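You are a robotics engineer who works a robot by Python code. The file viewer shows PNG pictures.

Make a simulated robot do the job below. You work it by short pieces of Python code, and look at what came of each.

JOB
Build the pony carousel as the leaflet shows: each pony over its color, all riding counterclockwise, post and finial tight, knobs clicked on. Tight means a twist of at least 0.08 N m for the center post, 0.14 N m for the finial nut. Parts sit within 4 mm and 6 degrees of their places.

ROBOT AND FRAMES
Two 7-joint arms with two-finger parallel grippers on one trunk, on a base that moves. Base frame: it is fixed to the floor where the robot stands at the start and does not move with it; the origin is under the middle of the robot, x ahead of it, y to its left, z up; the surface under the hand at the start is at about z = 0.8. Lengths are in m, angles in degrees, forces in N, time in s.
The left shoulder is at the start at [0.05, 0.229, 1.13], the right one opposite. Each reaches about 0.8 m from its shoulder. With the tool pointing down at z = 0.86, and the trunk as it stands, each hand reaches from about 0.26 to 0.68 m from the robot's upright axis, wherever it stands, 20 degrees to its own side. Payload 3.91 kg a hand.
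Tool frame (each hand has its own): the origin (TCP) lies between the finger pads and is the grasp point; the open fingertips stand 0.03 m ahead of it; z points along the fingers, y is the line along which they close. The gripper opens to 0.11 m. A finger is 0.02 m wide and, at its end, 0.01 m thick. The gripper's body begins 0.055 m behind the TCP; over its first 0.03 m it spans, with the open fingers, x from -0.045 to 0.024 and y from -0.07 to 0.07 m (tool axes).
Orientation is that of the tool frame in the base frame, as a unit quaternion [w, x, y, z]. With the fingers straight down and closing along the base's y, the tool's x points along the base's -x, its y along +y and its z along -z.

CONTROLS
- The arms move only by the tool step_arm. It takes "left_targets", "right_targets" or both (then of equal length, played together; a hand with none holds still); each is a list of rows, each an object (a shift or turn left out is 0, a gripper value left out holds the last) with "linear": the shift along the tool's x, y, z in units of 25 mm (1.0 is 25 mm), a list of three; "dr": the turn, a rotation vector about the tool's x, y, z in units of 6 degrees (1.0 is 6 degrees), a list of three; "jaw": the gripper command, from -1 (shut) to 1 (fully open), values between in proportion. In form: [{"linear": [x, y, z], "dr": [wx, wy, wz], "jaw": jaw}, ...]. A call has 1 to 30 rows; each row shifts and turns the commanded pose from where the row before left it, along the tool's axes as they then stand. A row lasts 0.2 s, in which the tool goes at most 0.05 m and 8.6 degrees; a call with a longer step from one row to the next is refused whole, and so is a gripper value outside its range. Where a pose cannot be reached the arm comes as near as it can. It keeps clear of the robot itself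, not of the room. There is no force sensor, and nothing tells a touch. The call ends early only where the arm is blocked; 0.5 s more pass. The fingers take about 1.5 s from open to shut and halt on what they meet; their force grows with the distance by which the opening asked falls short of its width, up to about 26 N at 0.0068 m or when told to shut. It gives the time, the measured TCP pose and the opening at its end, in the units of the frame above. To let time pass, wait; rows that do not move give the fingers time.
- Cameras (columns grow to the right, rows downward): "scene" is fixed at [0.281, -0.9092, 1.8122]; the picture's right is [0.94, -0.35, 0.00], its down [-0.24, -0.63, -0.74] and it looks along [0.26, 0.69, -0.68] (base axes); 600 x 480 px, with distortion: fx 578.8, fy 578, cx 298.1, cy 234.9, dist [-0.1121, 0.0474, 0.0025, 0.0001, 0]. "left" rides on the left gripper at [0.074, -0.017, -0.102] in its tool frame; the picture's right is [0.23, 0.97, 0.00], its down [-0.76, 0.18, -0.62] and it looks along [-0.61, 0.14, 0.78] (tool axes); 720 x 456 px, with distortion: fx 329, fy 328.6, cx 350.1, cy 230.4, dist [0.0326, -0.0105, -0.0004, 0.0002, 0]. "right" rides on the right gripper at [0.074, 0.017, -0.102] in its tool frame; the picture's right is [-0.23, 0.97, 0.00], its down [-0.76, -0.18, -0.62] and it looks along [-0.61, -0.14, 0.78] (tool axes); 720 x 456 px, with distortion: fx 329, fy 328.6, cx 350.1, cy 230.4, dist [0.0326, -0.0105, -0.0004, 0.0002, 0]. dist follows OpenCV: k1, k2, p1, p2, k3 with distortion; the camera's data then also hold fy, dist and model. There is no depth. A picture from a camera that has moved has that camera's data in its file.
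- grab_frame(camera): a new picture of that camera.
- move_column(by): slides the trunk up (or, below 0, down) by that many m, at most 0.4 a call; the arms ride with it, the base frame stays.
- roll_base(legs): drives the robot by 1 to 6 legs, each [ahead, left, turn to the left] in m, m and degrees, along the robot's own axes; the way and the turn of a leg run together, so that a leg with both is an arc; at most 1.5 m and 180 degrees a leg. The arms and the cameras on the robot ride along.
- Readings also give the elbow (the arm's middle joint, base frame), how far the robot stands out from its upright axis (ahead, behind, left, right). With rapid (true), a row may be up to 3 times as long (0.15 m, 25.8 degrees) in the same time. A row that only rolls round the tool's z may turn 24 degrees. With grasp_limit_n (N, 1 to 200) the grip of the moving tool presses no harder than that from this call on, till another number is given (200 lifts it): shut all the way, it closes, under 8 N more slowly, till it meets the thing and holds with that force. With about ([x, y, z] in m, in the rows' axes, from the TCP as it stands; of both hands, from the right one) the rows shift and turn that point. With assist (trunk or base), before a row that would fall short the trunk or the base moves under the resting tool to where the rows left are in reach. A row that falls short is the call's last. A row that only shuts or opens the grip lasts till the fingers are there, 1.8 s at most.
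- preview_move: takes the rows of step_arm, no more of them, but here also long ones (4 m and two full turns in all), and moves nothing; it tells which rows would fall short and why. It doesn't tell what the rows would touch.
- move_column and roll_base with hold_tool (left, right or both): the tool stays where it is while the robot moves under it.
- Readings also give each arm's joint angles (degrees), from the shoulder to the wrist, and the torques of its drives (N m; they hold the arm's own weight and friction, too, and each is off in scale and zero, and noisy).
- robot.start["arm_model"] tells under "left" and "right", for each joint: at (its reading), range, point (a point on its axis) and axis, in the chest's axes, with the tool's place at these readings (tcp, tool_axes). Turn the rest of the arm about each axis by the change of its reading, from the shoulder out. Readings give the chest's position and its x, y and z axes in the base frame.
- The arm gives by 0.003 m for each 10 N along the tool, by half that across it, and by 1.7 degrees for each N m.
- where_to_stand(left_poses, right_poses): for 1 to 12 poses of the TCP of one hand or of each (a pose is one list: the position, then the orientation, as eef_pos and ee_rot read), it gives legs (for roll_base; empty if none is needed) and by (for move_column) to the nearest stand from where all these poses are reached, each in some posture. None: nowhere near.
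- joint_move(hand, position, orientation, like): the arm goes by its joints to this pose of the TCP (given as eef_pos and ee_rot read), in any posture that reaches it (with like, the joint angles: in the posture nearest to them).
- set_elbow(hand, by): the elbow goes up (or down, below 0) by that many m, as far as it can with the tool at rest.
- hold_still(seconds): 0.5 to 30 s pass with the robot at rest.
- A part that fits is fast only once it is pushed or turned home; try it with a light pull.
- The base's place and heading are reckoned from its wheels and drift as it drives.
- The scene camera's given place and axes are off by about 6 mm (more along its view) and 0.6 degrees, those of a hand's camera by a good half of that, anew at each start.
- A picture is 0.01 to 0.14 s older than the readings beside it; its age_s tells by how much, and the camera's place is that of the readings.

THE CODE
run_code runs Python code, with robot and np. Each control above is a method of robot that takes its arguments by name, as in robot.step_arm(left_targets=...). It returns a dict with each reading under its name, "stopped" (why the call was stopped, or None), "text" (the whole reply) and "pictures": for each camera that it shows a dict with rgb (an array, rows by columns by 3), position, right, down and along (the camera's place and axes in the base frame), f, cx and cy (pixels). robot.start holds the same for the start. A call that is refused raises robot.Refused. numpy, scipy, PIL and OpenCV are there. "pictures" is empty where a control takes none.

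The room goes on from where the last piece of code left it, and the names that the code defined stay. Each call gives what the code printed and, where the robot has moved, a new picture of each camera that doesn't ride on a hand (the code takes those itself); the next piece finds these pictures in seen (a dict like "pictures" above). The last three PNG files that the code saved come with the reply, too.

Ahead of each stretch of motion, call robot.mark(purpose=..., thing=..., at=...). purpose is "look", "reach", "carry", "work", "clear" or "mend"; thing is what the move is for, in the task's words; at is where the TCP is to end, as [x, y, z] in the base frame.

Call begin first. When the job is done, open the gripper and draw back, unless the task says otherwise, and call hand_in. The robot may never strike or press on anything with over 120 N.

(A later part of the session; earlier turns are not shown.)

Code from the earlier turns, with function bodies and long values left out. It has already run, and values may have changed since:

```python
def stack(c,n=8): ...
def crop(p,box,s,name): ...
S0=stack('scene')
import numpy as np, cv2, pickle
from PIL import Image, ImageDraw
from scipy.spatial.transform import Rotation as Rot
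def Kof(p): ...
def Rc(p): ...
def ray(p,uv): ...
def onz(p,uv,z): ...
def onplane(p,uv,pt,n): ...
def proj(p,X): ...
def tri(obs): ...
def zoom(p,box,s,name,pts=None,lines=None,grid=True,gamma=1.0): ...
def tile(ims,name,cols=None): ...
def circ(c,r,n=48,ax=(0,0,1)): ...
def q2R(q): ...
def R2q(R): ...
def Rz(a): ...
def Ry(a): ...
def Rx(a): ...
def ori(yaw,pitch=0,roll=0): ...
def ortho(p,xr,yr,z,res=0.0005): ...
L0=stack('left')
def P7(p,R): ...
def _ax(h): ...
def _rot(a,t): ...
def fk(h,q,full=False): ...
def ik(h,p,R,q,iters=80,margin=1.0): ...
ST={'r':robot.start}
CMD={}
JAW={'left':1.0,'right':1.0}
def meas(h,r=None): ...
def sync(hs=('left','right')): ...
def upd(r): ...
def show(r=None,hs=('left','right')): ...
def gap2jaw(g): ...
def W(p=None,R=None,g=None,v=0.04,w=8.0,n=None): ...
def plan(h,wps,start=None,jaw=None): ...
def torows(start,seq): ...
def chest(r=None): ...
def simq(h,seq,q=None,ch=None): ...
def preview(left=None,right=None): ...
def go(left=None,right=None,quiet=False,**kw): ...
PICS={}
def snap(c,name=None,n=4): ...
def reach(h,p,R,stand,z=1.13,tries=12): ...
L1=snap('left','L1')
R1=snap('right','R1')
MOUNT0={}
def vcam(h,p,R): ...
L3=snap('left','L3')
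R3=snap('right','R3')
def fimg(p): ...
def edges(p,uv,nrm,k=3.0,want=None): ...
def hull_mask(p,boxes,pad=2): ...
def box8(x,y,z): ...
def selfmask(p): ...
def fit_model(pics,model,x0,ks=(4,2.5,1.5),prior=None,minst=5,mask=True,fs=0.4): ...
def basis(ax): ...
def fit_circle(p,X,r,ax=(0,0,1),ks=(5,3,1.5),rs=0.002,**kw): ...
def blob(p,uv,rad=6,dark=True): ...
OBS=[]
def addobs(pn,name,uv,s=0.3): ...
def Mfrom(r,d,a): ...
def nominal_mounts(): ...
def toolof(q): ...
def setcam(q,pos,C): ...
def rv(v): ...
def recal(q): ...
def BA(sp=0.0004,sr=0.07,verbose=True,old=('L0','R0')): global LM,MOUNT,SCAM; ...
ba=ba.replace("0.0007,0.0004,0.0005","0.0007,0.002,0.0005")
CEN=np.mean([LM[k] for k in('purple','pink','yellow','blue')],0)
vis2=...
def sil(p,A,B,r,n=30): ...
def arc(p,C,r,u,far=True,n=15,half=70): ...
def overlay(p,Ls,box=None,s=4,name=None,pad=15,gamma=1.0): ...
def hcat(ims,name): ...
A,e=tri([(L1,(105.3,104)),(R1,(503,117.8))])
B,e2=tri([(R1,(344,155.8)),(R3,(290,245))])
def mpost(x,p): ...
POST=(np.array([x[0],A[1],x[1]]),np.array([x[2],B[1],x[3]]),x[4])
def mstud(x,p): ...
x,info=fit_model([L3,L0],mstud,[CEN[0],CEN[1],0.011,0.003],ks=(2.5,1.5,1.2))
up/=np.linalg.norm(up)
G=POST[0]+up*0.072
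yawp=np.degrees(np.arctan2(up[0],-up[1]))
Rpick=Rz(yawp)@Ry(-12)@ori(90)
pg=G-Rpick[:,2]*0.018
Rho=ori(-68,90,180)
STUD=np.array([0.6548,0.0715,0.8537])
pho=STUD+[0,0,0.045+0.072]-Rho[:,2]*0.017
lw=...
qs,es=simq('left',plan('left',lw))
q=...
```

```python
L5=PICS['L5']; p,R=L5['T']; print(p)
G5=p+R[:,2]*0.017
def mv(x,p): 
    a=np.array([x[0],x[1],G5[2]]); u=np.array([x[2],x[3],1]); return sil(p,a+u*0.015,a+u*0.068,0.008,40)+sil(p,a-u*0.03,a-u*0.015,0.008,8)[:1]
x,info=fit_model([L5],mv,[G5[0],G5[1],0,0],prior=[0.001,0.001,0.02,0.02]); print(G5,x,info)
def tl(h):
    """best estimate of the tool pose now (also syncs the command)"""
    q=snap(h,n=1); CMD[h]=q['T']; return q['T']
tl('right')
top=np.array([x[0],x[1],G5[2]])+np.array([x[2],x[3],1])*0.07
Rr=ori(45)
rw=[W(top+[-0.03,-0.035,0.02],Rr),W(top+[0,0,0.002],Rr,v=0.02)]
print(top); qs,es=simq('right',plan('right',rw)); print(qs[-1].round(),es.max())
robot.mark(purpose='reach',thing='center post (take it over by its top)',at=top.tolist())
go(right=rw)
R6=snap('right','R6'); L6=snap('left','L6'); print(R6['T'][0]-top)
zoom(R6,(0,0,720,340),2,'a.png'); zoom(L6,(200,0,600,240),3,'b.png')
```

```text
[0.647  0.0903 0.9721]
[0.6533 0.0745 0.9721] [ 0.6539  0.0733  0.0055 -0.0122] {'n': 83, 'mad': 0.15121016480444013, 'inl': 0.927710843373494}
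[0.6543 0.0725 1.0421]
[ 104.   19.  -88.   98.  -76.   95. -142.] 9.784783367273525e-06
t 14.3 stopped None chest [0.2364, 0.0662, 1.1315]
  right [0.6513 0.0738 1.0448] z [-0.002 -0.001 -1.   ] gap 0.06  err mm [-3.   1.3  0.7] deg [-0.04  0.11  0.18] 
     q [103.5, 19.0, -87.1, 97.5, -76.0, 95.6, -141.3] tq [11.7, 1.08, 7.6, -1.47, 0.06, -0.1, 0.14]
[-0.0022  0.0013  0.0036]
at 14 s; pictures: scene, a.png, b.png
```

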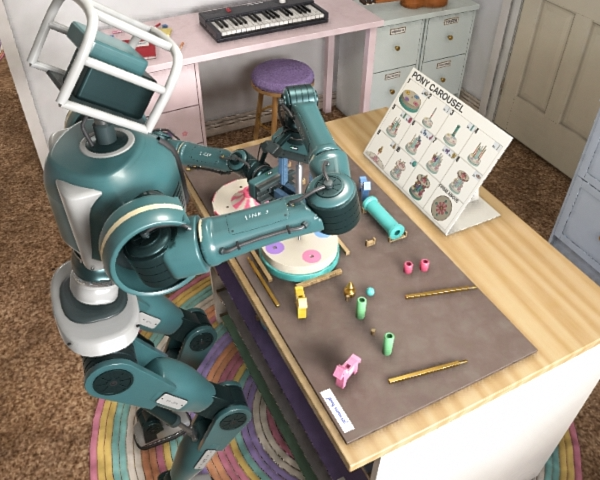

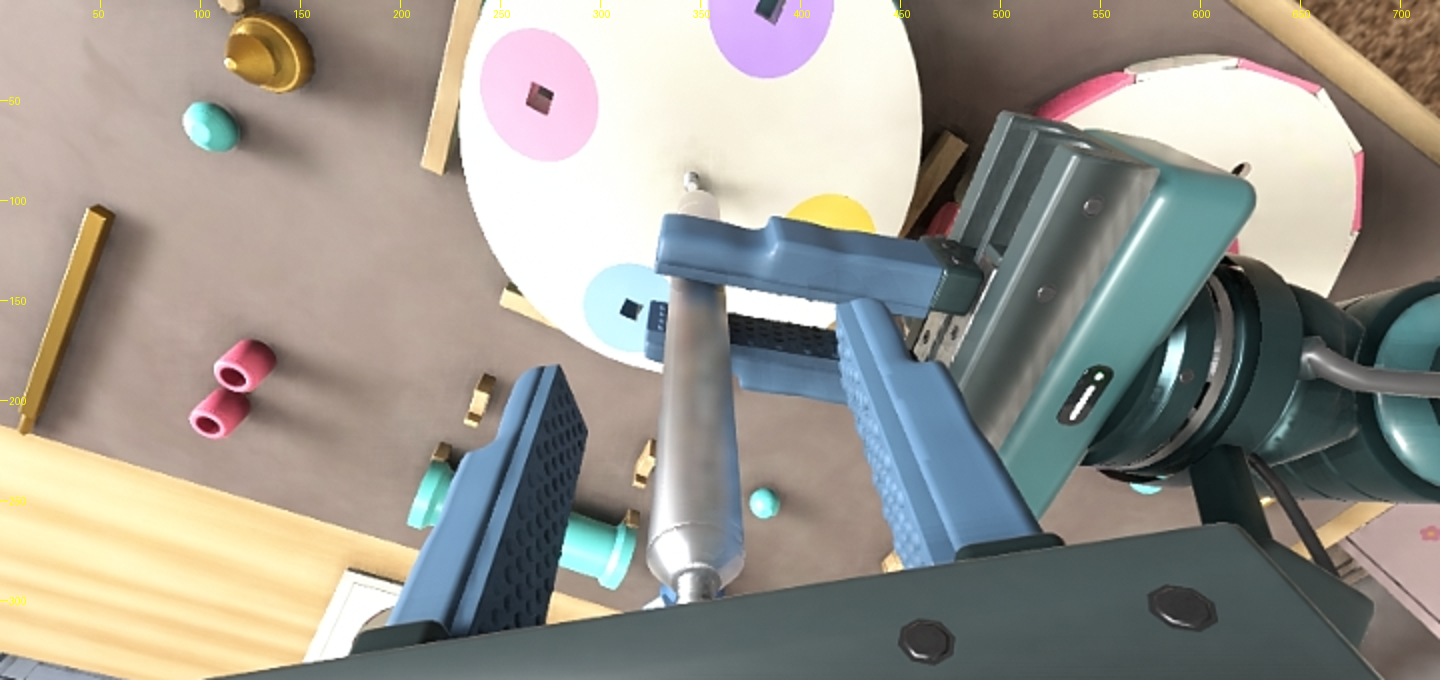

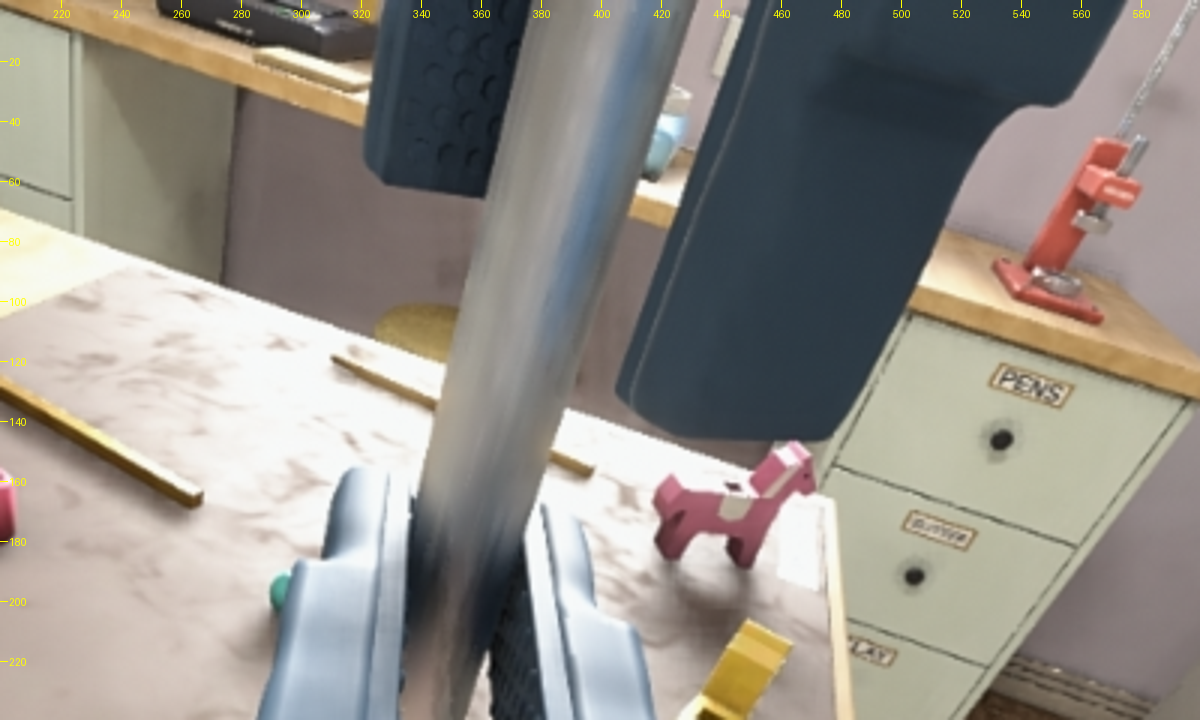

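```python
def autodiscs(pn,names=('purple','pink','yellow','blue'),minn=25,ks=(3,2,1.5)):
    p=PICS[pn]
    for nm in names:
        uv=proj(p,LM[nm])
        if (LM[nm]-p['position'])@p['along']<0.05 or not(-10<uv[0]<730 and -10<uv[1]<320): continue
        try: c,C,r,info=fit_circle(p,LM[nm],0.0229,ks=ks,rs=0.0002)
        except Exception as e: continue
        good=info['n']*info['inl']>=minn and info['mad']<0.25
        if good: addobs(pn,nm,c,0.25 if info['n']*info['inl']>45 else 0.5)
        print(pn,nm,'d mm',((C-LM[nm])*1e3).round(1),round(r,4),info['n'],round(info['mad'],2),round(info['inl'],2),good)
def autoballs(pn,names):
    p=PICS[pn]
    for nm in names:
        c,C,r,info=fit_circle(p,LM[nm],0.0098,None,ks=(3,2,1.5),rs=0.0003); addobs(pn,nm,c,0.5); print(pn,nm,'d mm',((C-LM[nm])*1e3).round(1),round(r,4),round(info['mad'],2))
def autorings(pn,names):
    p=PICS[pn]
    for nm in names:
        c,C,r,info=fit_circle(p,LM[nm],0.0061,ks=(2,1.5,1.2),rs=0.0003); addobs(pn,nm,c,0.3); print(pn,nm,'d mm',((C-LM[nm])*1e3).round(1),round(r,4),round(info['mad'],2))
autodiscs('R6',('purple','pink','blue')); autoballs('R6',('kA','kB')); autorings('R6',('p1','p2')); autorings('L5',('p1','p2'))
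BA()
def mv(x,p):
    a=np.array([x[0],x[1],1.0]); u=np.array([x[2],x[3],1])
    if p['cam']=='left': return sil(p,a-u*0.012,a+u*0.04,0.008,40)
    return sil(p,a-u*0.012,a+u*0.06,0.008,40)+sil(p,a-u*0.098,a-u*0.075,0.008,10)
x,info=fit_model([L6,R6],mv,[0.654,0.073,0,0],prior=[0.003,0.003,0.02,0.02]); print(x,info)
p,R=R6['T']; a=np.array([x[0],x[1],1.0]); u=np.array([x[2],x[3],1]); print('in right tool',R.T@(a+u*(p[2]-1)-p),R.T@u, p)
hcat([overlay(R6,mv(x,R6),s=3.5),overlay(L6,mv(x,L6),s=3.5)],'a.png')
```

```text
R6 purple d mm [ 0.4 -0.3  0. ] 0.0228 34 0.07 1.0 True
R6 pink d mm [0.4 0.  0. ] 0.0228 64 0.09 1.0 True
R6 blue d mm [ 0.3 -0.2  0. ] 0.0228 64 0.15 0.75 True
R6 kA d mm [0.5 0.1 0.2] 0.0098 0.22
R6 kB d mm [ 0.5 -0.6  0. ] 0.0094 0.18
R6 p1 d mm [0.7 0.1 0. ] 0.006 0.08
R6 p2 d mm [0.8 0.4 0. ] 0.0059 0.07
L5 p1 d mm [ 2.5 -0.5  0. ] 0.0056 0.08
L5 p2 d mm [ 2.9 -0.8  0. ] 0.0055 0.04
left dt mm [ 3.26 -0.53 -2.29] +- [0.39 0.29 0.62] dr [-0.21 -0.35 -0.17] +- [0.09 0.12 0.08]
right dt mm [ 2.45 -1.39  1.51] +- [0.32 0.26 0.58] dr [-0.17  0.15 -0.1 ] +- [0.09 0.09 0.06]
scene dt mm [ 0.84  7.59 -0.52] +- [4.18 3.66 5.13] dr [ 0.37 -0.27 -0.07] +- [0.18 0.21 0.12]
odo [-0.0052 -0.0025 -0.0006] finger [-0.23  0.87 -0.15]
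{'L0': 0.4, 'R0': 0.6, 'R1': 0.8, 'L3': 0.9, 'R3': 1.1, 'L1': 0.7, 'S0': 0.9, 'S1': 0.6, 'R6': 0.8, 'L5': 0.4} fing 2.7
[0.6539 0.0736 0.0051 0.0019] {'n': 174, 'mad': 0.19131167189027481, 'inl': 0.7931034482758621}
in right tool [-0.0015 -0.0017 -0.    ] [-0.0011 -0.001  -1.    ] [0.6518 0.0738 1.0456]
at 14 s; pictures: a.png
```

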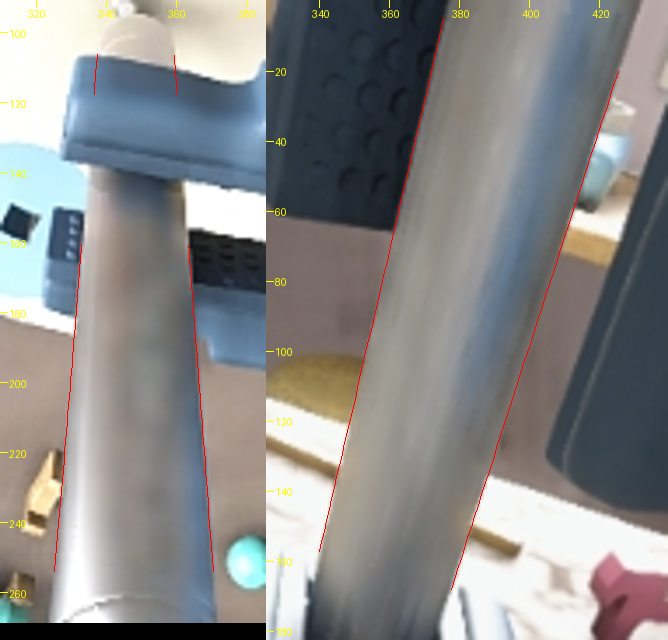

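```python
CMD['right']=R6['T']; p,R=R6['T']
go(right=[W(p+R@np.array([-0.0015,-0.0017,0]),R,g=0.03),W(g=0.0,n=1)],quiet=True)
go(right=[W(g=0.0)])
if 0.012<ST['r']['right_finger_gap']<0.018:
    pl,Rl=tl('left'); tgt=pl-Rl[:,2]*0.095+[0,0,-0.035]
    robot.mark(purpose='clear',thing='center post',at=tgt.tolist())
    go(left=[W(g=0.07),W(pl-Rl[:,2]*0.05,v=0.025),W(tgt,v=0.03)])
    R7=snap('right','R7'); L7=snap('left','L7')
    hcat([zoom(R7,(220,0,480,300),3,None),zoom(L7,(220,0,480,300),3,None)],'a.png')
```

```text
t 15.9 stopped None chest [0.2365, 0.0663, 1.1315]
  right [0.6536 0.0746 1.045 ] z [-0.002 -0.001 -1.   ] gap 0.0151  err mm [-0.5  0.9 -0.6] deg [ 0.06 -0.1   0.08] 
     q [103.5, 19.0, -87.2, 97.0, -76.3, 95.6, -141.8] tq [12.0, 1.29, 7.29, -2.39, 0.06, 0.01, 0.06]
t 18.2 stopped None chest [0.2365, 0.0663, 1.1315]
  left [0.6102 0.1764 0.9322] z [ 0.371 -0.929 -0.   ] gap 0.0705  err mm [-1.8 -1.7 -5.2] deg [-0.01  0.05 -0.09] 
     q [5.5, 47.1, -29.0, 120.0, -56.4, 32.0, -78.5] tq [7.52, 4.27, 4.03, 4.5, 0.4, -0.18, 0.06]
at 18 s; pictures: scene, a.png
```

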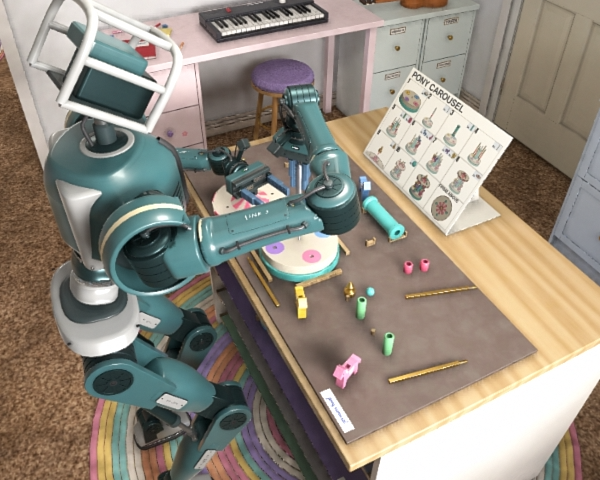

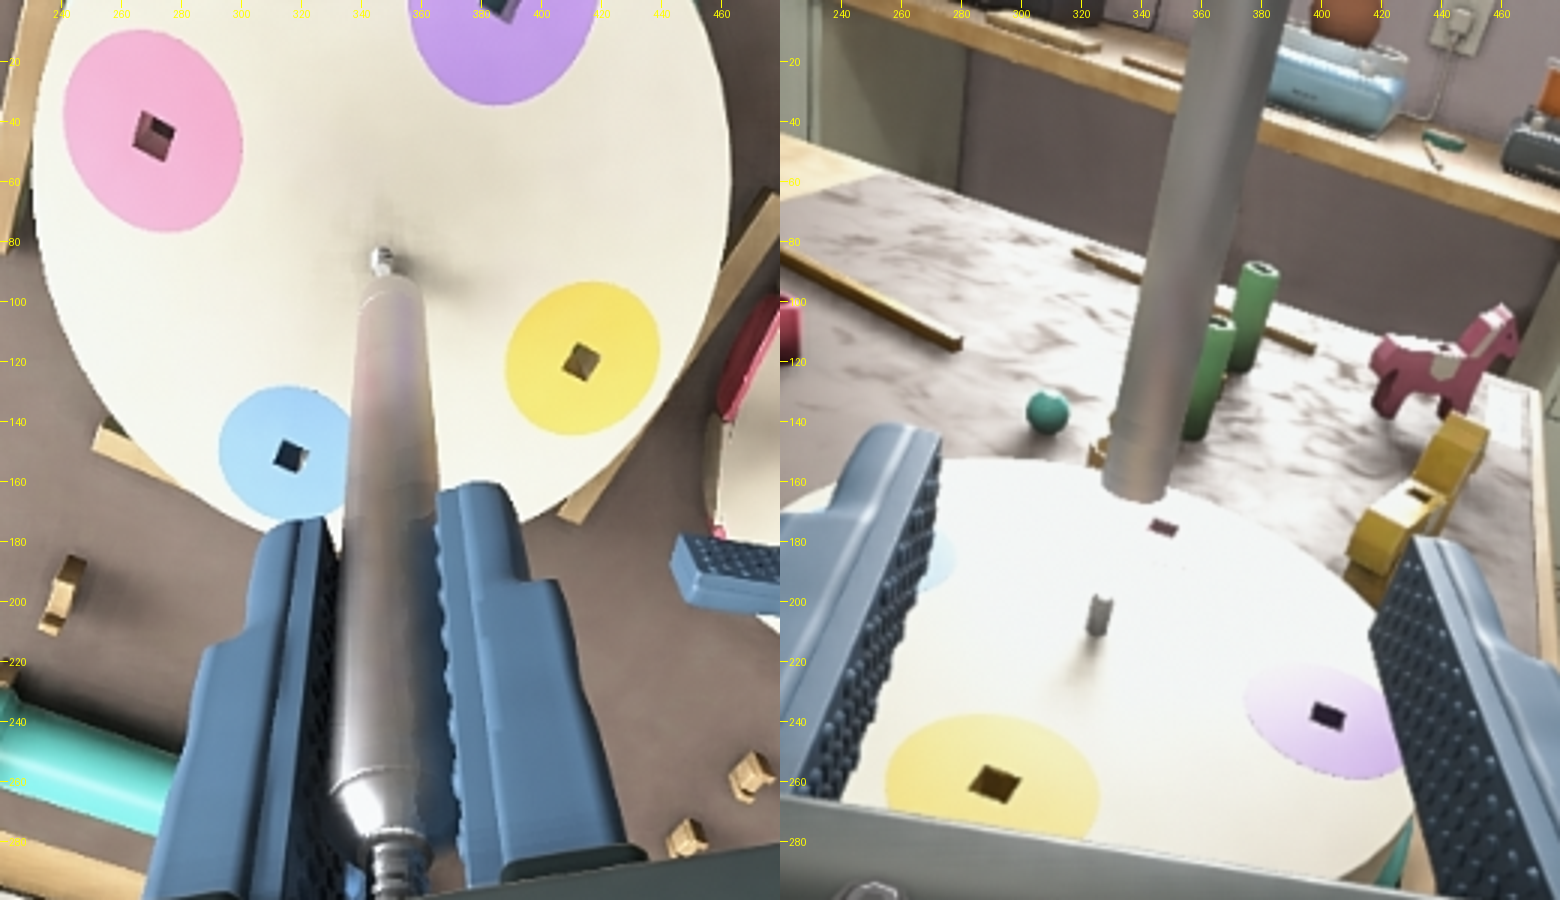

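```python
def sqhole(pn,nm,half=0.0044,s=0.3):
    p=PICS[pn]; X=LM[nm]; Rp=Rz(PYAW)
    def f(x,p):
        c=X+[x[0],x[1],0]; t=np.linspace(-.7,.7,8)[:,None]; Q=Rp@Rz(x[3]); a,b=Q[:,0]*x[2],Q[:,1]*x[2]
        return [c+a+b*t,c-a+b*t,c+b+a*t,c-b+a*t]
    x,info=fit_model([p],f,[0,0,half,0],ks=(2.5,1.5,1.2),prior=[1,1,0.001,3]); addobs(pn,nm,proj(p,X+[x[0],x[1],0]),s); print(pn,nm,'sq',(x[:3]*1e3).round(2),round(x[3],1),info)
PYAW=5.7
autodiscs('R7'); autodiscs('L7',('yellow','purple')); sqhole('L7','pink'); autoballs('L7',('kA',)); autoballs('R7',('kA',))
for nm in('yellow','pink','blue'):
    o=[o for o in OBS if o[0]=='R7' and o[1]==nm]; sqhole('R7',nm); addobs(*o[0])
BA()
CEN=np.mean([LM[k] for k in('purple','pink','yellow','blue')],0); print('CEN',CEN)
def mpo(x,p):
    a=np.array(x[:3]); u=np.array([x[3],x[4],1]); u/=np.linalg.norm(u)
    return sil(p,a+u*0.002,a+u*(0.11 if p['cam']=='right' else 0.095),0.008,60)+[arc(p,a,0.008,u,False,20)]
x,info=fit_model([L7,R7],mpo,[0.6535,0.0735,0.900,0,0],prior=[0.003,0.003,0.01,0.02,0.02]); print(x,info); XP=x
xs,info=fit_model([L7,R7,L3],mstud,[CEN[0],CEN[1],0.0105,0.003],ks=(1.5,1.2),prior=[1,1,1e-3,1e-4]); print('stud',xs,info)
p,R=R7['T']; print('in tool',R.T@(x[:3]-p),R.T@np.r_[x[3:],1],p)
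hcat([overlay(R7,mpo(x,R7)+mstud(xs,R7),s=6),overlay(L7,mpo(x,L7)+mstud(xs,L7),box=(300,90,380,220),s=6)],'a.png')
```

```text
R7 purple d mm [0.1 0.5 0. ] 0.0229 32 0.06 1.0 True
R7 pink d mm [0.2 0.6 0. ] 0.0228 64 0.07 1.0 True
R7 yellow d mm [0.  0.6 0. ] 0.0228 64 0.04 1.0 True
R7 blue d mm [0.1 0.5 0. ] 0.0228 51 0.12 0.84 True
L7 yellow d mm [-0.2 -0.4  0. ] 0.023 35 0.02 1.0 True
L7 purple d mm [-0.5 -0.6  0. ] 0.0231 29 0.12 1.0 True
L7 pink sq [-0.36 -0.66  4.22] -0.3 {'n': 36, 'mad': 0.07623329693107554, 'inl': 1.0}
L7 kA d mm [-0.6  0.1 -0.6] 0.0095 0.17
R7 kA d mm [ 0.4  0.5 -0. ] 0.0099 0.25
R7 yellow sq [0.09 0.52 4.4 ] -0.2 {'n': 36, 'mad': 0.07961967646350492, 'inl': 1.0}
R7 pink sq [0.3  0.55 4.44] -0.6 {'n': 36, 'mad': 0.05388338925590139, 'inl': 1.0}
R7 blue sq [0.27 0.35 4.26] -0.6 {'n': 36, 'mad': 0.13385977962514078, 'inl': 0.9444444444444444}
left dt mm [ 2.92 -0.5  -2.64] +- [0.36 0.25 0.47] dr [-0.21 -0.29 -0.17] +- [0.08 0.11 0.07]
right dt mm [ 2.81 -1.18  1.55] +- [0.32 0.25 0.47] dr [-0.17  0.14 -0.11] +- [0.08 0.08 0.06]
scene dt mm [0.72 7.63 0.29] +- [4.13 3.55 5.01] dr [ 0.36 -0.25 -0.08] +- [0.18 0.21 0.12]
odo [-0.0052 -0.0024 -0.0006] finger [-0.23  0.91 -0.28]
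{'L0': 0.5, 'R0': 0.6, 'R1': 0.9, 'L3': 0.8, 'R3': 1.2, 'L1': 0.7, 'S0': 0.9, 'S1': 0.7, 'R6': 0.7, 'L5': 0.4, 'R7': 0.6, 'L7': 0.6} fing 2.8
CEN [0.6547 0.0715 0.854 ]
[ 0.6531  0.0733  0.9     0.0037 -0.0002] {'n': 265, 'mad': 0.16020641477655798, 'inl': 0.9471698113207547}
stud [0.6546 0.0717 0.0105 0.0027] {'n': 154, 'mad': 0.2961047583717872, 'inl': 0.7402597402597403}
in tool [0.0011 0.0003 0.1456] [ 0.0007 -0.0019 -1.    ] [0.6545 0.0742 1.0456]
at 18 s; pictures: a.png
```

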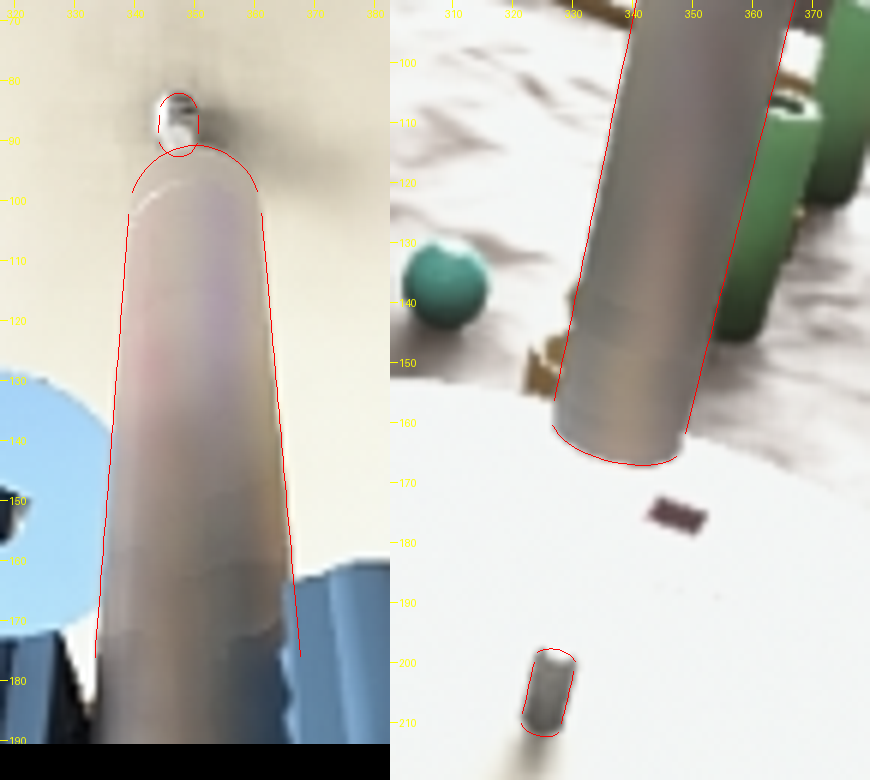

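```python
reglib=r'''
DN=('purple','pink','yellow','blue')
def platcurves(names=DN,holes=True,rim=False):
    out=[]; t=np.linspace(-.7,.7,8)[:,None]; Q=Rz(PYAW); a,b=Q[:,0]*0.00438,Q[:,1]*0.00438
    for nm in names:
        c=LM[nm]; out.append(circ(c,0.0229,60))
        if holes: out+=[c+a+b*t,c-a+b*t,c+b+a*t,c-b+a*t]
    return out
def reg(p,curves=None,sp=0.0004,sr=0.07,ks=(3,2,1.3),verbose=True):
    """correct the picture's camera pose against the known platform"""
    curves=curves or platcurves(); c0=np.array(p['position']); C0=Rc(p)
    curves=[L for L in curves if ((L-c0)@p['along']).min()>0.03]
    f=lambda x,p:[c0+(L-c0-x[:3])@rv(x[3:]) for L in curves]
    x,info=fit_model([p],f,np.zeros(6),ks=ks,prior=[sp/4]*3+[np.radians(sr)/4]*3)
    setcam(p,c0+x[:3],rv(x[3:])@C0); tp,tR=p['T']; p['T']=(c0+x[:3]+rv(x[3:])@(tp-c0),rv(x[3:])@tR)
    if verbose: print('reg',p['cam'],(x[:3]*1e3).round(2),np.degrees(x[3:]).round(2),info['n'],round(info['mad'],2),round(info['inl'],2))
def shift(h,d,**kw): return W(CMD[h][0]+np.array(d),**kw)
'''
open('reg.py','w').write(reglib); exec(reglib)
STUD=np.array([0.6547,0.0716,0.854])
CMD['right']=R7['T']; d=STUD+[0,0,0.0145]-XP[:3]
robot.mark(purpose='carry',thing='center post',at=(CMD['right'][0]+d).tolist())
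go(right=[shift('right',d,v=0.012)])
R8=snap('right','R8'); L8=snap('left','L8'); reg(R8); reg(L8)
p,R=R8['T']; pb=p+R@[0.0011,0.0003,0.1456]
x,info=fit_model([L8,R8],mpo,[*pb,0,0],prior=[0.003,0.003,0.01,0.02,0.02]); print(pb,x,info); XP=x
hcat([overlay(R8,mpo(x,R8),box=(320,80,380,150),s=8),overlay(L8,mpo(x,L8)+mstud(xs,L8),box=(300,150,360,220),s=8)],'a.png')
```

```text
t 19.3 stopped None chest [0.2365, 0.0663, 1.1315]
  right [0.6543 0.0721 1.0122] z [-0.002 -0.001 -1.   ] gap 0.0151  err mm [-1.8 -0.3 -1.9] deg [ 0.05 -0.06  0.11] 
     q [100.4, 19.8, -89.2, 98.9, -79.4, 92.9, -141.3] tq [12.11, 0.65, 7.81, -1.45, 0.14, 0.08, -0.01]
reg right [-0.03  0.05  0.72] [ 0.05  0.   -0.07] 291 0.11 0.96
reg left [ 0.39 -0.63 -0.37] [ 0.   -0.    0.01] 171 0.16 0.87
[0.6536 0.0709 0.868 ] [0.6537 0.0708 0.8674 0.0034 0.0003] {'n': 263, 'mad': 0.16403634624575045, 'inl': 0.9391634980988594}
at 19 s; pictures: scene, a.png
```

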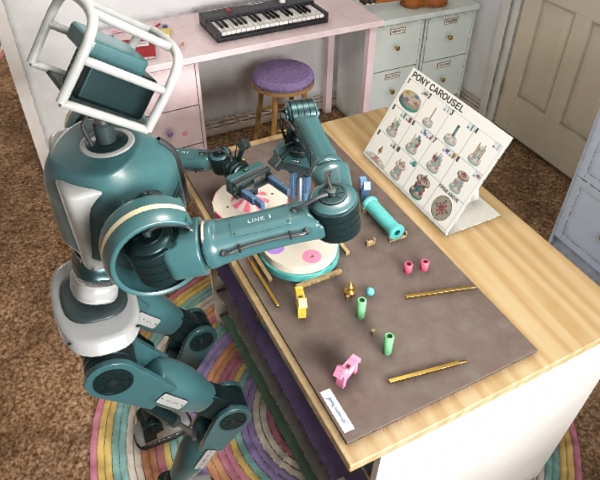

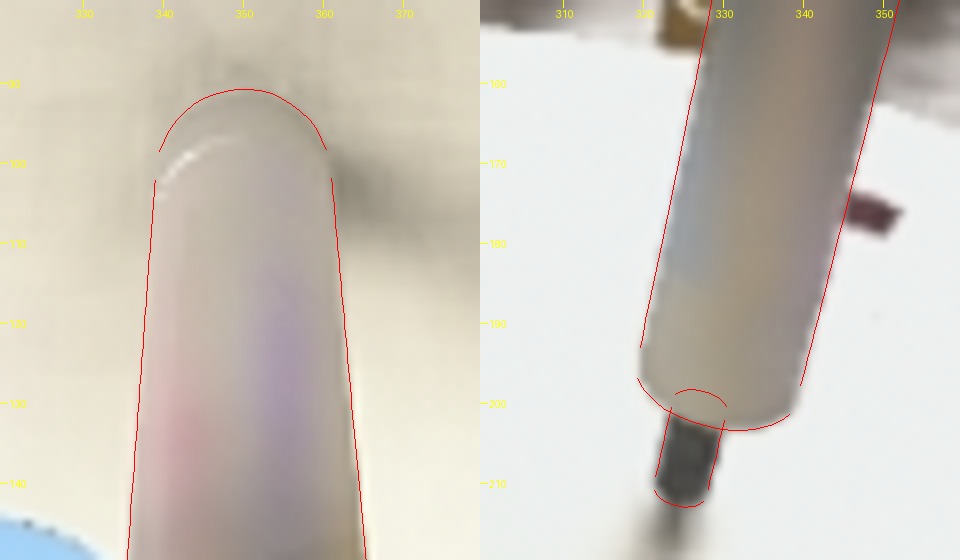

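```python
CMD['right']=R8['T']
go(right=[shift('right',[0.001,0.0008,-0.0015])])
def postnow(x0,show=None):
    r=snap('right'); l=snap('left'); reg(r,verbose=False); reg(l,verbose=False)
    x,info=fit_model([l,r],mpo,x0,prior=[0.003,0.003,0.01,0.02,0.02]); print('post bottom rel stud mm',((x[:3]-STUD)*1e3).round(2),'tilt deg',np.degrees(x[3:]).round(2),info,'tcp',r['T'][0])
    if show: hcat([overlay(r,mpo(x,r),box=(320,80,380,150),s=6),overlay(l,mpo(x,l),box=(300,150,360,220),s=6)],show)
    return x,r,l
XP,r,l=postnow(XP+[0.001,0.0008,-0.0015,0,0])
```

```text
t 19.7 stopped None chest [0.2366, 0.0664, 1.1315]
  right [0.6573 0.0747 1.0122] z [-0.004 -0.002 -1.   ] gap 0.0151  err mm [1.4 2.3 0.1] deg [-0.06  0.08  0.14] 
     q [100.2, 19.4, -89.3, 98.3, -79.6, 92.8, -141.5] tq [11.74, 0.3, 7.85, -1.91, 0.05, -0.1, 0.05]
post bottom rel stud mm [ 0.54  0.47 12.55] tilt deg [0.23 0.01] {'n': 262, 'mad': 0.17866294150918294, 'inl': 0.9236641221374046} tcp [0.6566 0.0729 1.0127]
at 20 s; pictures: scene
```

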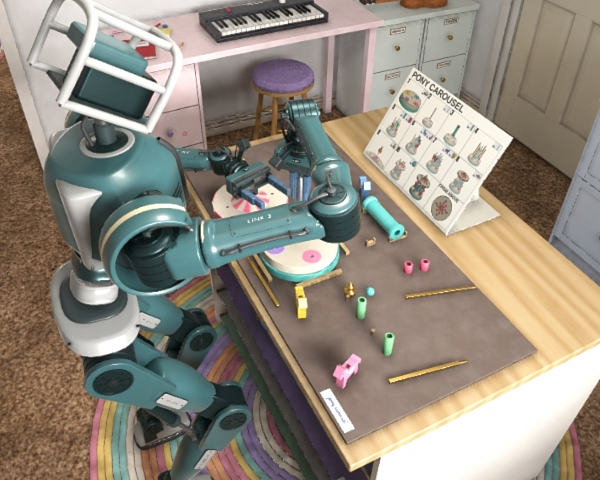

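```python
go(right=[shift('right',[-0.0004,-0.0004,-0.0045],n=2)])
XP,r,l=postnow(XP+[-0.0004,-0.0004,-0.003,0,0],'a.png')
```

```text
t 20.6 stopped None chest [0.2365, 0.0663, 1.1315]
  right [0.6566 0.0741 1.0074] z [-0.002 -0.001 -1.   ] gap 0.0151  err mm [ 1.1  2.1 -0.2] deg [-0.01 -0.03  0.14] 
     q [99.9, 19.6, -89.5, 98.7, -80.0, 92.4, -141.4] tq [11.12, 0.61, 7.36, -1.7, 0.07, -0.06, 0.01]
post bottom rel stud mm [ 0.29 -0.    7.87] tilt deg [0.11 0.06] {'n': 263, 'mad': 0.15927323068911697, 'inl': 0.9163498098859315} tcp [0.6563 0.0725 1.0082]
at 21 s; pictures: scene, a.png
```

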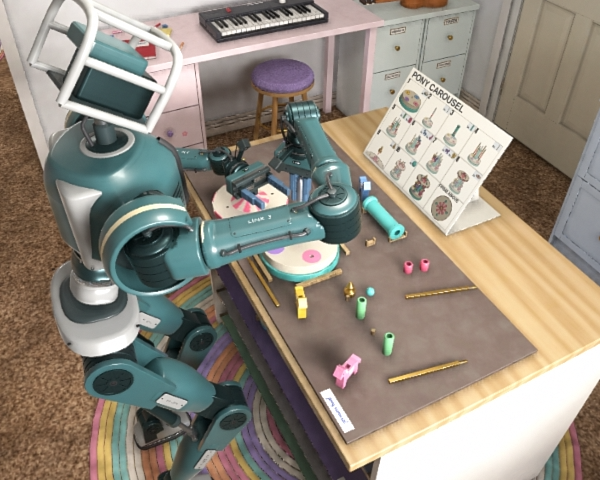

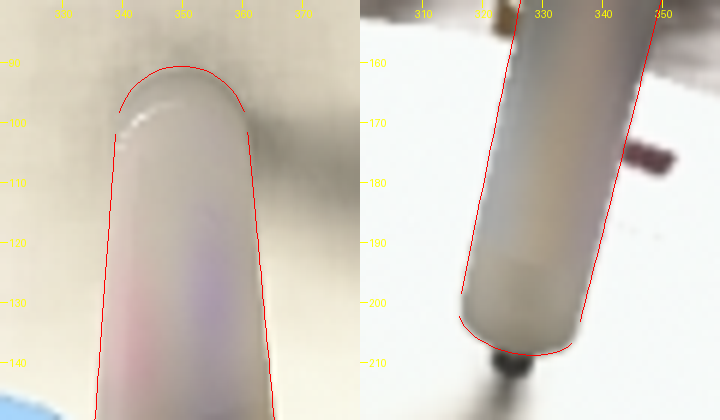

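```python
go(right=[shift('right',[-0.0002,0,-0.003],n=2)])
XP,r,l=postnow(XP+[0,0,-0.002,0,0])
```

```text
t 21.3 stopped None chest [0.2365, 0.0663, 1.1315]
  right [0.6562 0.0729 1.0051] z [-0.002 -0.001 -1.   ] gap 0.0151  err mm [0.9 0.9 0.5] deg [-0.01 -0.03  0.14] 
     q [99.6, 19.6, -89.7, 98.8, -80.3, 92.2, -141.4] tq [11.17, 0.65, 7.66, -1.45, -0.01, -0.1, 0.03]
post bottom rel stud mm [0.29 0.01 5.78] tilt deg [0.18 0.08] {'n': 261, 'mad': 0.17501944060758545, 'inl': 0.9272030651340997} tcp [0.6563 0.0726 1.0059]
at 21 s; pictures: scene
```

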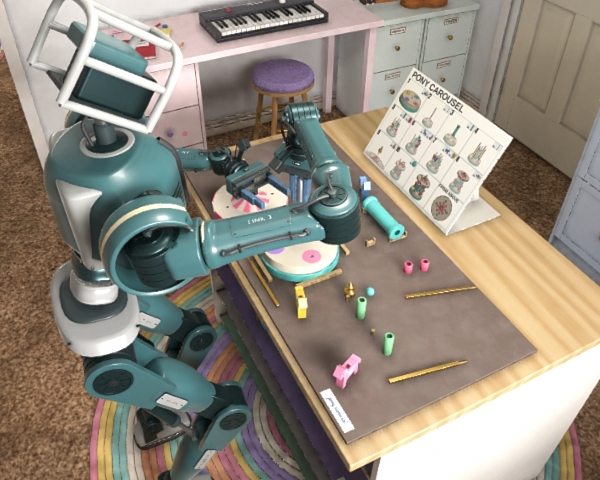

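```python
def roll(h,ang,feed=0.0,off=(0,0),step=20,jaw=None,**kw):
    """roll about the tool's z (positive = clockwise seen from above, tool down) round an axis at tool offset off"""
    n=int(np.ceil(abs(ang)/step)); j=JAW[h] if jaw is None else jaw
    rows=[{'linear':[0,0,feed/n/0.025],'dr':[0,0,ang/n/6],'jaw':j} for _ in range(n)]
    if any(off): kw['about']=[float(off[0]),float(off[1]),0.0]
    r=upd(robot.step_arm(**{h+'_targets':rows},**kw)); p,R=CMD[h]; o=np.array([off[0],off[1],0]); R1=R@Rz(ang)
    CMD[h]=(p+R@o-R1@o+R[:,2]*feed,R1); JAW[h]=j; show(r,[h]); return r
robot.mark(purpose='work',thing='center post: screw it on',at=[0.655,0.072,1.0])
try: roll('right',140,0.0008,(0.0011,0.0002))
except robot.Refused as e: print('refused',e)
```

```text
t 23.2 stopped None chest [0.2376, 0.0656, 1.1302]
  right [0.6544 0.0722 1.0043] z [-0.003  0.003 -1.   ] gap 0.0151  err mm [0.3 1.9 0.5] deg [0.2  0.02 0.02] 
     q [108.4, 19.4, -99.8, 99.6, -73.4, 83.8, -2.9] tq [11.25, 0.82, 7.24, -2.72, 0.0, 0.01, 0.01]
at 23 s; pictures: scene
```

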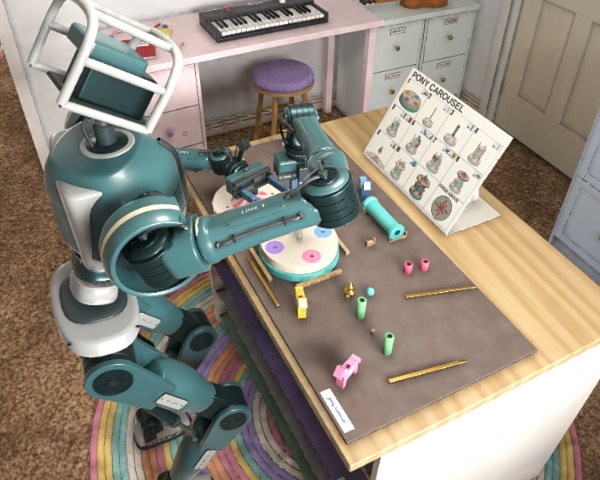

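```python
def platscene(names=DN,verbose=True):
    s=snap('scene'); out={}
    for nm in names:
        C0=onz(S0,[o for o in OBS if o[0]=='S0' and o[1]==nm][0][2],LM[nm][2])
        c,C,r,info=fit_circle(s,C0+(LM[nm]-LM0[nm]),0.0225,ks=(1.2,1.0),rs=0.0003); out[nm]=((C-C0)[:2]*1e3).round(1),round(info['mad'],2)
    if verbose: print('platform shift mm',out)
LM0={k:LM[k].copy() for k in DN}
platscene()
XP,r,l=postnow(XP+[0,0,-0.0008,0,0],'a.png'); p,R=r['T']; print('in tool',R.T@(XP[:3]-p))
```

```text
platform shift mm {'purple': (array([-0. ,  1.2]), 0.05), 'pink': (array([-0.4,  0.6]), 0.04), 'yellow': (array([ 4.6, -4.5]), 0.4), 'blue': (array([-0.4, -0.4]), 0.15)}
post bottom rel stud mm [ 0.04 -0.05  3.9 ] tilt deg [0.01 0.24] {'n': 269, 'mad': 0.18693332646620714, 'inl': 0.9442379182156134} tcp [0.6549 0.0717 1.0041]
in tool [0.0011 0.0001 0.1462]
at 23 s; pictures: a.png
```

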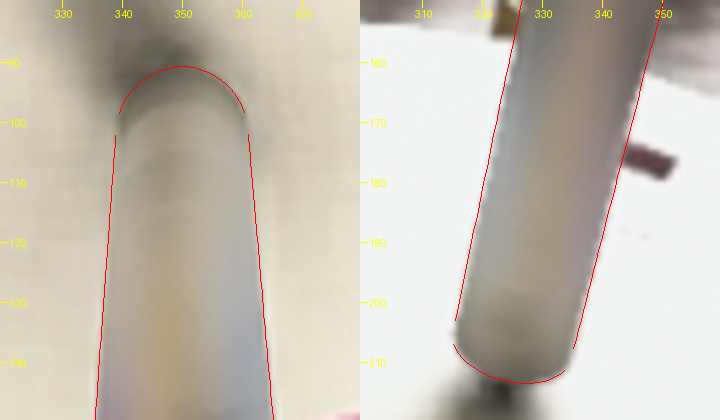

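```python
roll('right',160,0.0020,(0.0011,0.0002))
platscene()
XP,r,l=postnow(XP+[0,0,-0.002,0,0],'a.png'); p,R=r['T']; print('in tool',R.T@(XP[:3]-p))
```

```text
t 25.2 stopped None chest [0.2371, 0.0652, 1.1297]
  right [0.6551 0.0745 1.0035] z [ 0. -0. -1.] gap 0.0151  err mm [0.8 2.  1.7] deg [ 0.03 -0.14 -0.08] 
     q [122.8, 14.1, -117.0, 99.0, -59.4, 70.1, 151.0] tq [10.88, 1.93, 6.1, -4.41, -0.62, -0.69, 0.09]
platform shift mm {'purple': (array([0.1, 1.4]), 0.05), 'pink': (array([-0.3,  0.7]), 0.05), 'yellow': (array([0.4, 0.7]), 0.12), 'blue': (array([-0.1,  0.3]), 0.05)}
post bottom rel stud mm [ 0.07 -0.07  3.41] tilt deg [ 0.03 -0.22] {'n': 258, 'mad': 0.2024512884276724, 'inl': 0.9031007751937985} tcp [0.6546 0.0727 1.0036]
in tool [0.0011 0.0001 0.1462]
at 25 s; pictures: scene, a.png
```

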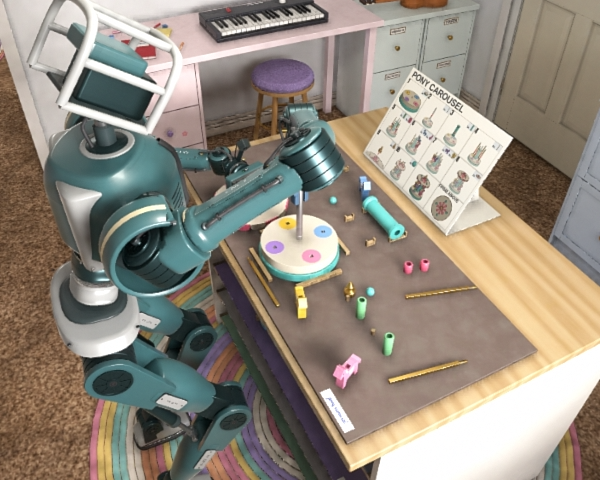

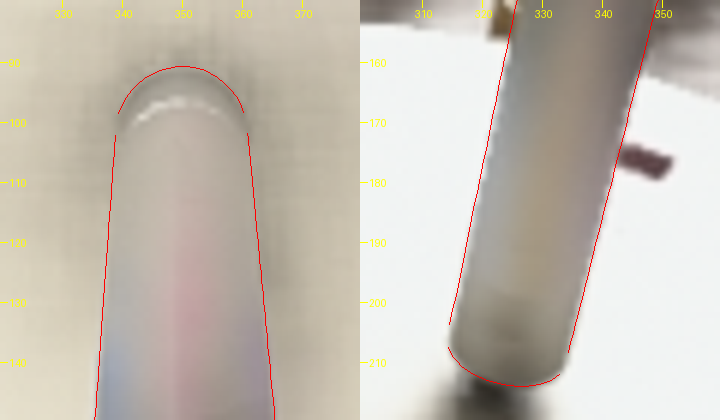

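```python
print([l for l in ST['r']['text'].split('\n') if 'allow' in l])
p,R=CMD['right']
go(right=[W(p+R@np.array([0.0011,0.0001,0])+[0,0,0.001],R,g=0.028)],quiet=True)
roll('right',-312,step=24)
print([l for l in ST['r']['text'].split('\n') if 'allow' in l])
XP,r,l=postnow(XP); p,R=r['T']; print('in tool',R.T@(XP[:3]-p), 'at tcp',R.T@(XP[:3]+np.r_[XP[3:],1]*(p[2]-XP[2])-p))
```

```text
["right joints allow a turn about the tool's z of: [50.0, -330.0]"]
t 29.1 stopped None chest [0.2377, 0.0654, 1.1308]
  right [0.6557 0.0742 1.0041] z [-0.004 -0.    -1.   ] gap 0.0281  err mm [1.2 2.8 1.3] deg [0.02 0.12 0.2 ] 
     q [99.6, 19.7, -89.8, 99.2, -80.4, 92.0, -153.2] tq [11.62, 1.19, 7.69, -1.09, 0.16, -0.01, 0.07]
["right joints allow a turn about the tool's z of: [360.0, -20.0]"]
post bottom rel stud mm [ 0.02 -0.1   3.5 ] tilt deg [-0.04 -0.13] {'n': 280, 'mad': 0.1985953317269329, 'inl': 0.9678571428571429} tcp [0.6556 0.0719 1.0036]
in tool [0.0004 0.0005 0.1461] at tcp [0.0011 0.0005 0.    ]
at 29 s; pictures: scene
```

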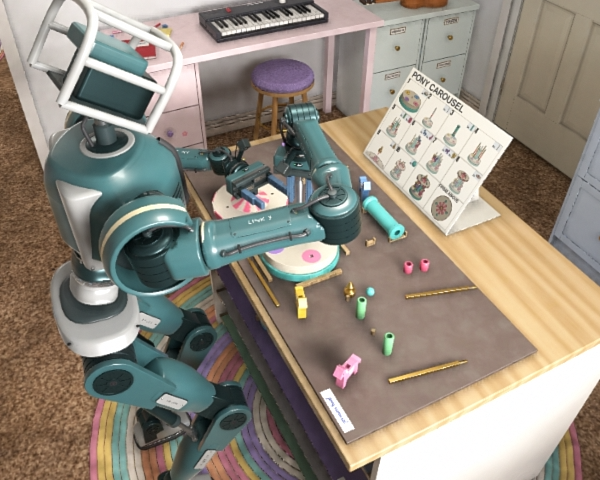

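```python
p,R=CMD['right']
go(right=[W(p+R@np.array([0.0009,0.0004,0]),R,g=0.02),W(g=0.0),W(g=0.0)],grasp_limit_n=14)
roll('right',330,0.0011,step=24)
platscene()
XP,r,l=postnow(XP+[0,0,-0.001,0,0]); p,R=r['T']; print('in tool',R.T@(XP[:3]-p))
```

```text
t 30.3 stopped None chest [0.2376, 0.0654, 1.1308]
  right [0.655  0.0731 1.0035] z [-0.004 -0.002 -1.   ] gap 0.0161  err mm [1.3 2.3 0.7] deg [-0.08  0.07  0.2 ] 
     q [99.6, 19.9, -89.8, 99.5, -80.4, 92.0, -153.1] tq [11.36, 0.16, 7.89, -1.58, 0.07, 0.08, 0.03]
t 33.5 stopped None chest [0.238, 0.0651, 1.1299]
  right [0.6544 0.0741 1.0031] z [-0.001  0.001 -1.   ] gap 0.016  err mm [0.7 3.3 1.4] deg [ 0.12 -0.06 -0.11] 
     q [123.9, 14.0, -118.5, 99.4, -58.3, 68.7, 168.3] tq [9.53, 0.71, 5.57, -3.16, 0.22, 0.24, 0.08]
platform shift mm {'purple': (array([0. , 1.3]), 0.05), 'pink': (array([-0.4,  0.7]), 0.05), 'yellow': (array([0.5, 0.7]), 0.1), 'blue': (array([-0.1,  0.2]), 0.06)}
post bottom rel stud mm [ 0.05 -0.16  2.52] tilt deg [-0.08 -0.05] {'n': 262, 'mad': 0.1696681613090258, 'inl': 0.9083969465648855} tcp [0.6547 0.0712 1.0029]
in tool [ 0.     -0.0002  0.1464]
at 34 s; pictures: scene
```

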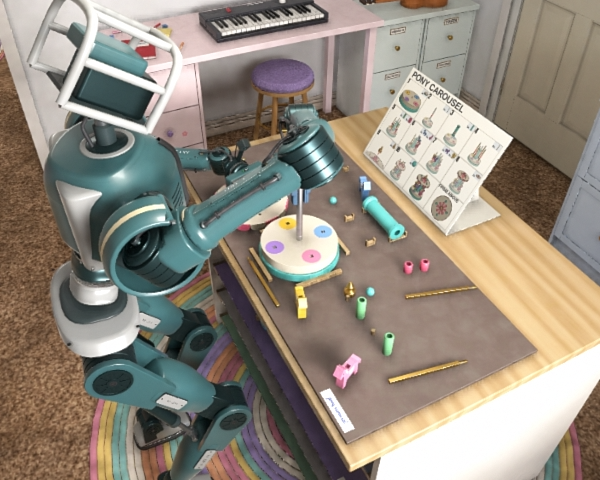

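```python
def stroke(h,back,fwd,feed,gopen,step=23.9,**kw):
    nb=int(np.ceil(back/step)); nf=int(np.ceil(fwd/step)); jo=gap2jaw(gopen)
    rows=[{'jaw':jo}]+[{'dr':[0,0,-back/nb/6]}]*nb+[{'jaw':-1.0}]+[{'linear':[0,0,feed/nf/0.025],'dr':[0,0,fwd/nf/6]}]*nf
    r=upd(robot.step_arm(**{h+'_targets':rows},**kw)); p,R=CMD[h]; CMD[h]=(p+R[:,2]*feed,R@Rz(fwd-back)); JAW[h]=-1.0; show(r,[h]); return r
stroke('right',330,330,0.0009,0.027)
platscene()
XP,r,l=postnow(XP+[0,0,-0.001,0,0]); p,R=r['T']; print('in tool',R.T@(XP[:3]-p))
print('tcp reading',r['tool']['right'][0],'from cam',r['nom'][0]-R@MOUNT0['right'][0],'fk',chest()[0]+chest()[1]@fk('right',ST['r']['right_joint angles'])[0])
```

```text
t 41.2 stopped None chest [0.238, 0.0651, 1.1297]
  right [0.654  0.0715 1.0004] z [-0.003  0.003 -1.   ] gap 0.016  err mm [ 0.3  0.7 -0.4] deg [ 0.2   0.02 -0.11] 
     q [123.0, 14.4, -117.8, 99.7, -59.4, 69.0, 168.9] tq [10.42, 0.94, 5.34, -3.32, 0.17, 0.12, 0.02]
platform shift mm {'purple': (array([-0. ,  1.2]), 0.05), 'pink': (array([-0.4,  0.6]), 0.05), 'yellow': (array([0.5, 0.7]), 0.11), 'blue': (array([-0.1,  0.2]), 0.06)}
post bottom rel stud mm [ 0.08 -0.16  1.67] tilt deg [-0.09 -0.21] {'n': 260, 'mad': 0.16501617624339449, 'inl': 0.9115384615384615} tcp [0.6547 0.0709 1.0004]
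in tool [-0.0001 -0.0002  0.1448]
tcp reading [0.654  0.0715 1.0004] from cam [0.6538 0.0719 0.9999] fk [0.6552 0.072  1.0005]
at 41 s; pictures: scene
```

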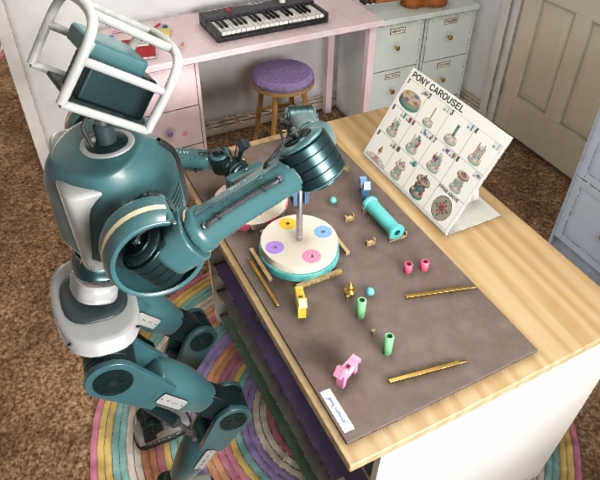

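```python
stroke('right',330,330,0.0009,0.027)
platscene()
XP,r,l=postnow(XP+[0,0,-0.001,0,0],'a.png'); p,R=r['T']; print('in tool',R.T@(XP[:3]-p))
```

```text
t 48.9 stopped None chest [0.2374, 0.0658, 1.1311]
  right [0.6546 0.0722 0.9997] z [-0.003  0.003 -1.   ] gap 0.016  err mm [ 0.9  1.4 -0.2] deg [0.2  0.02 0.05] 
     q [122.4, 14.6, -117.4, 99.8, -60.0, 69.2, 169.2] tq [9.83, 0.95, 5.28, -2.51, 0.28, 0.56, 0.09]
platform shift mm {'purple': (array([0. , 1.2]), 0.05), 'pink': (array([-0.4,  0.5]), 0.04), 'yellow': (array([0.5, 0.8]), 0.11), 'blue': (array([-0.1,  0.2]), 0.06)}
post bottom rel stud mm [ 0.07 -0.18  0.71] tilt deg [-0.11 -0.13] {'n': 259, 'mad': 0.18531168291431427, 'inl': 0.8803088803088803} tcp [0.6546 0.0712 0.9999]
in tool [ 0.0001 -0.0002  0.1451]
at 49 s; pictures: scene, a.png
```

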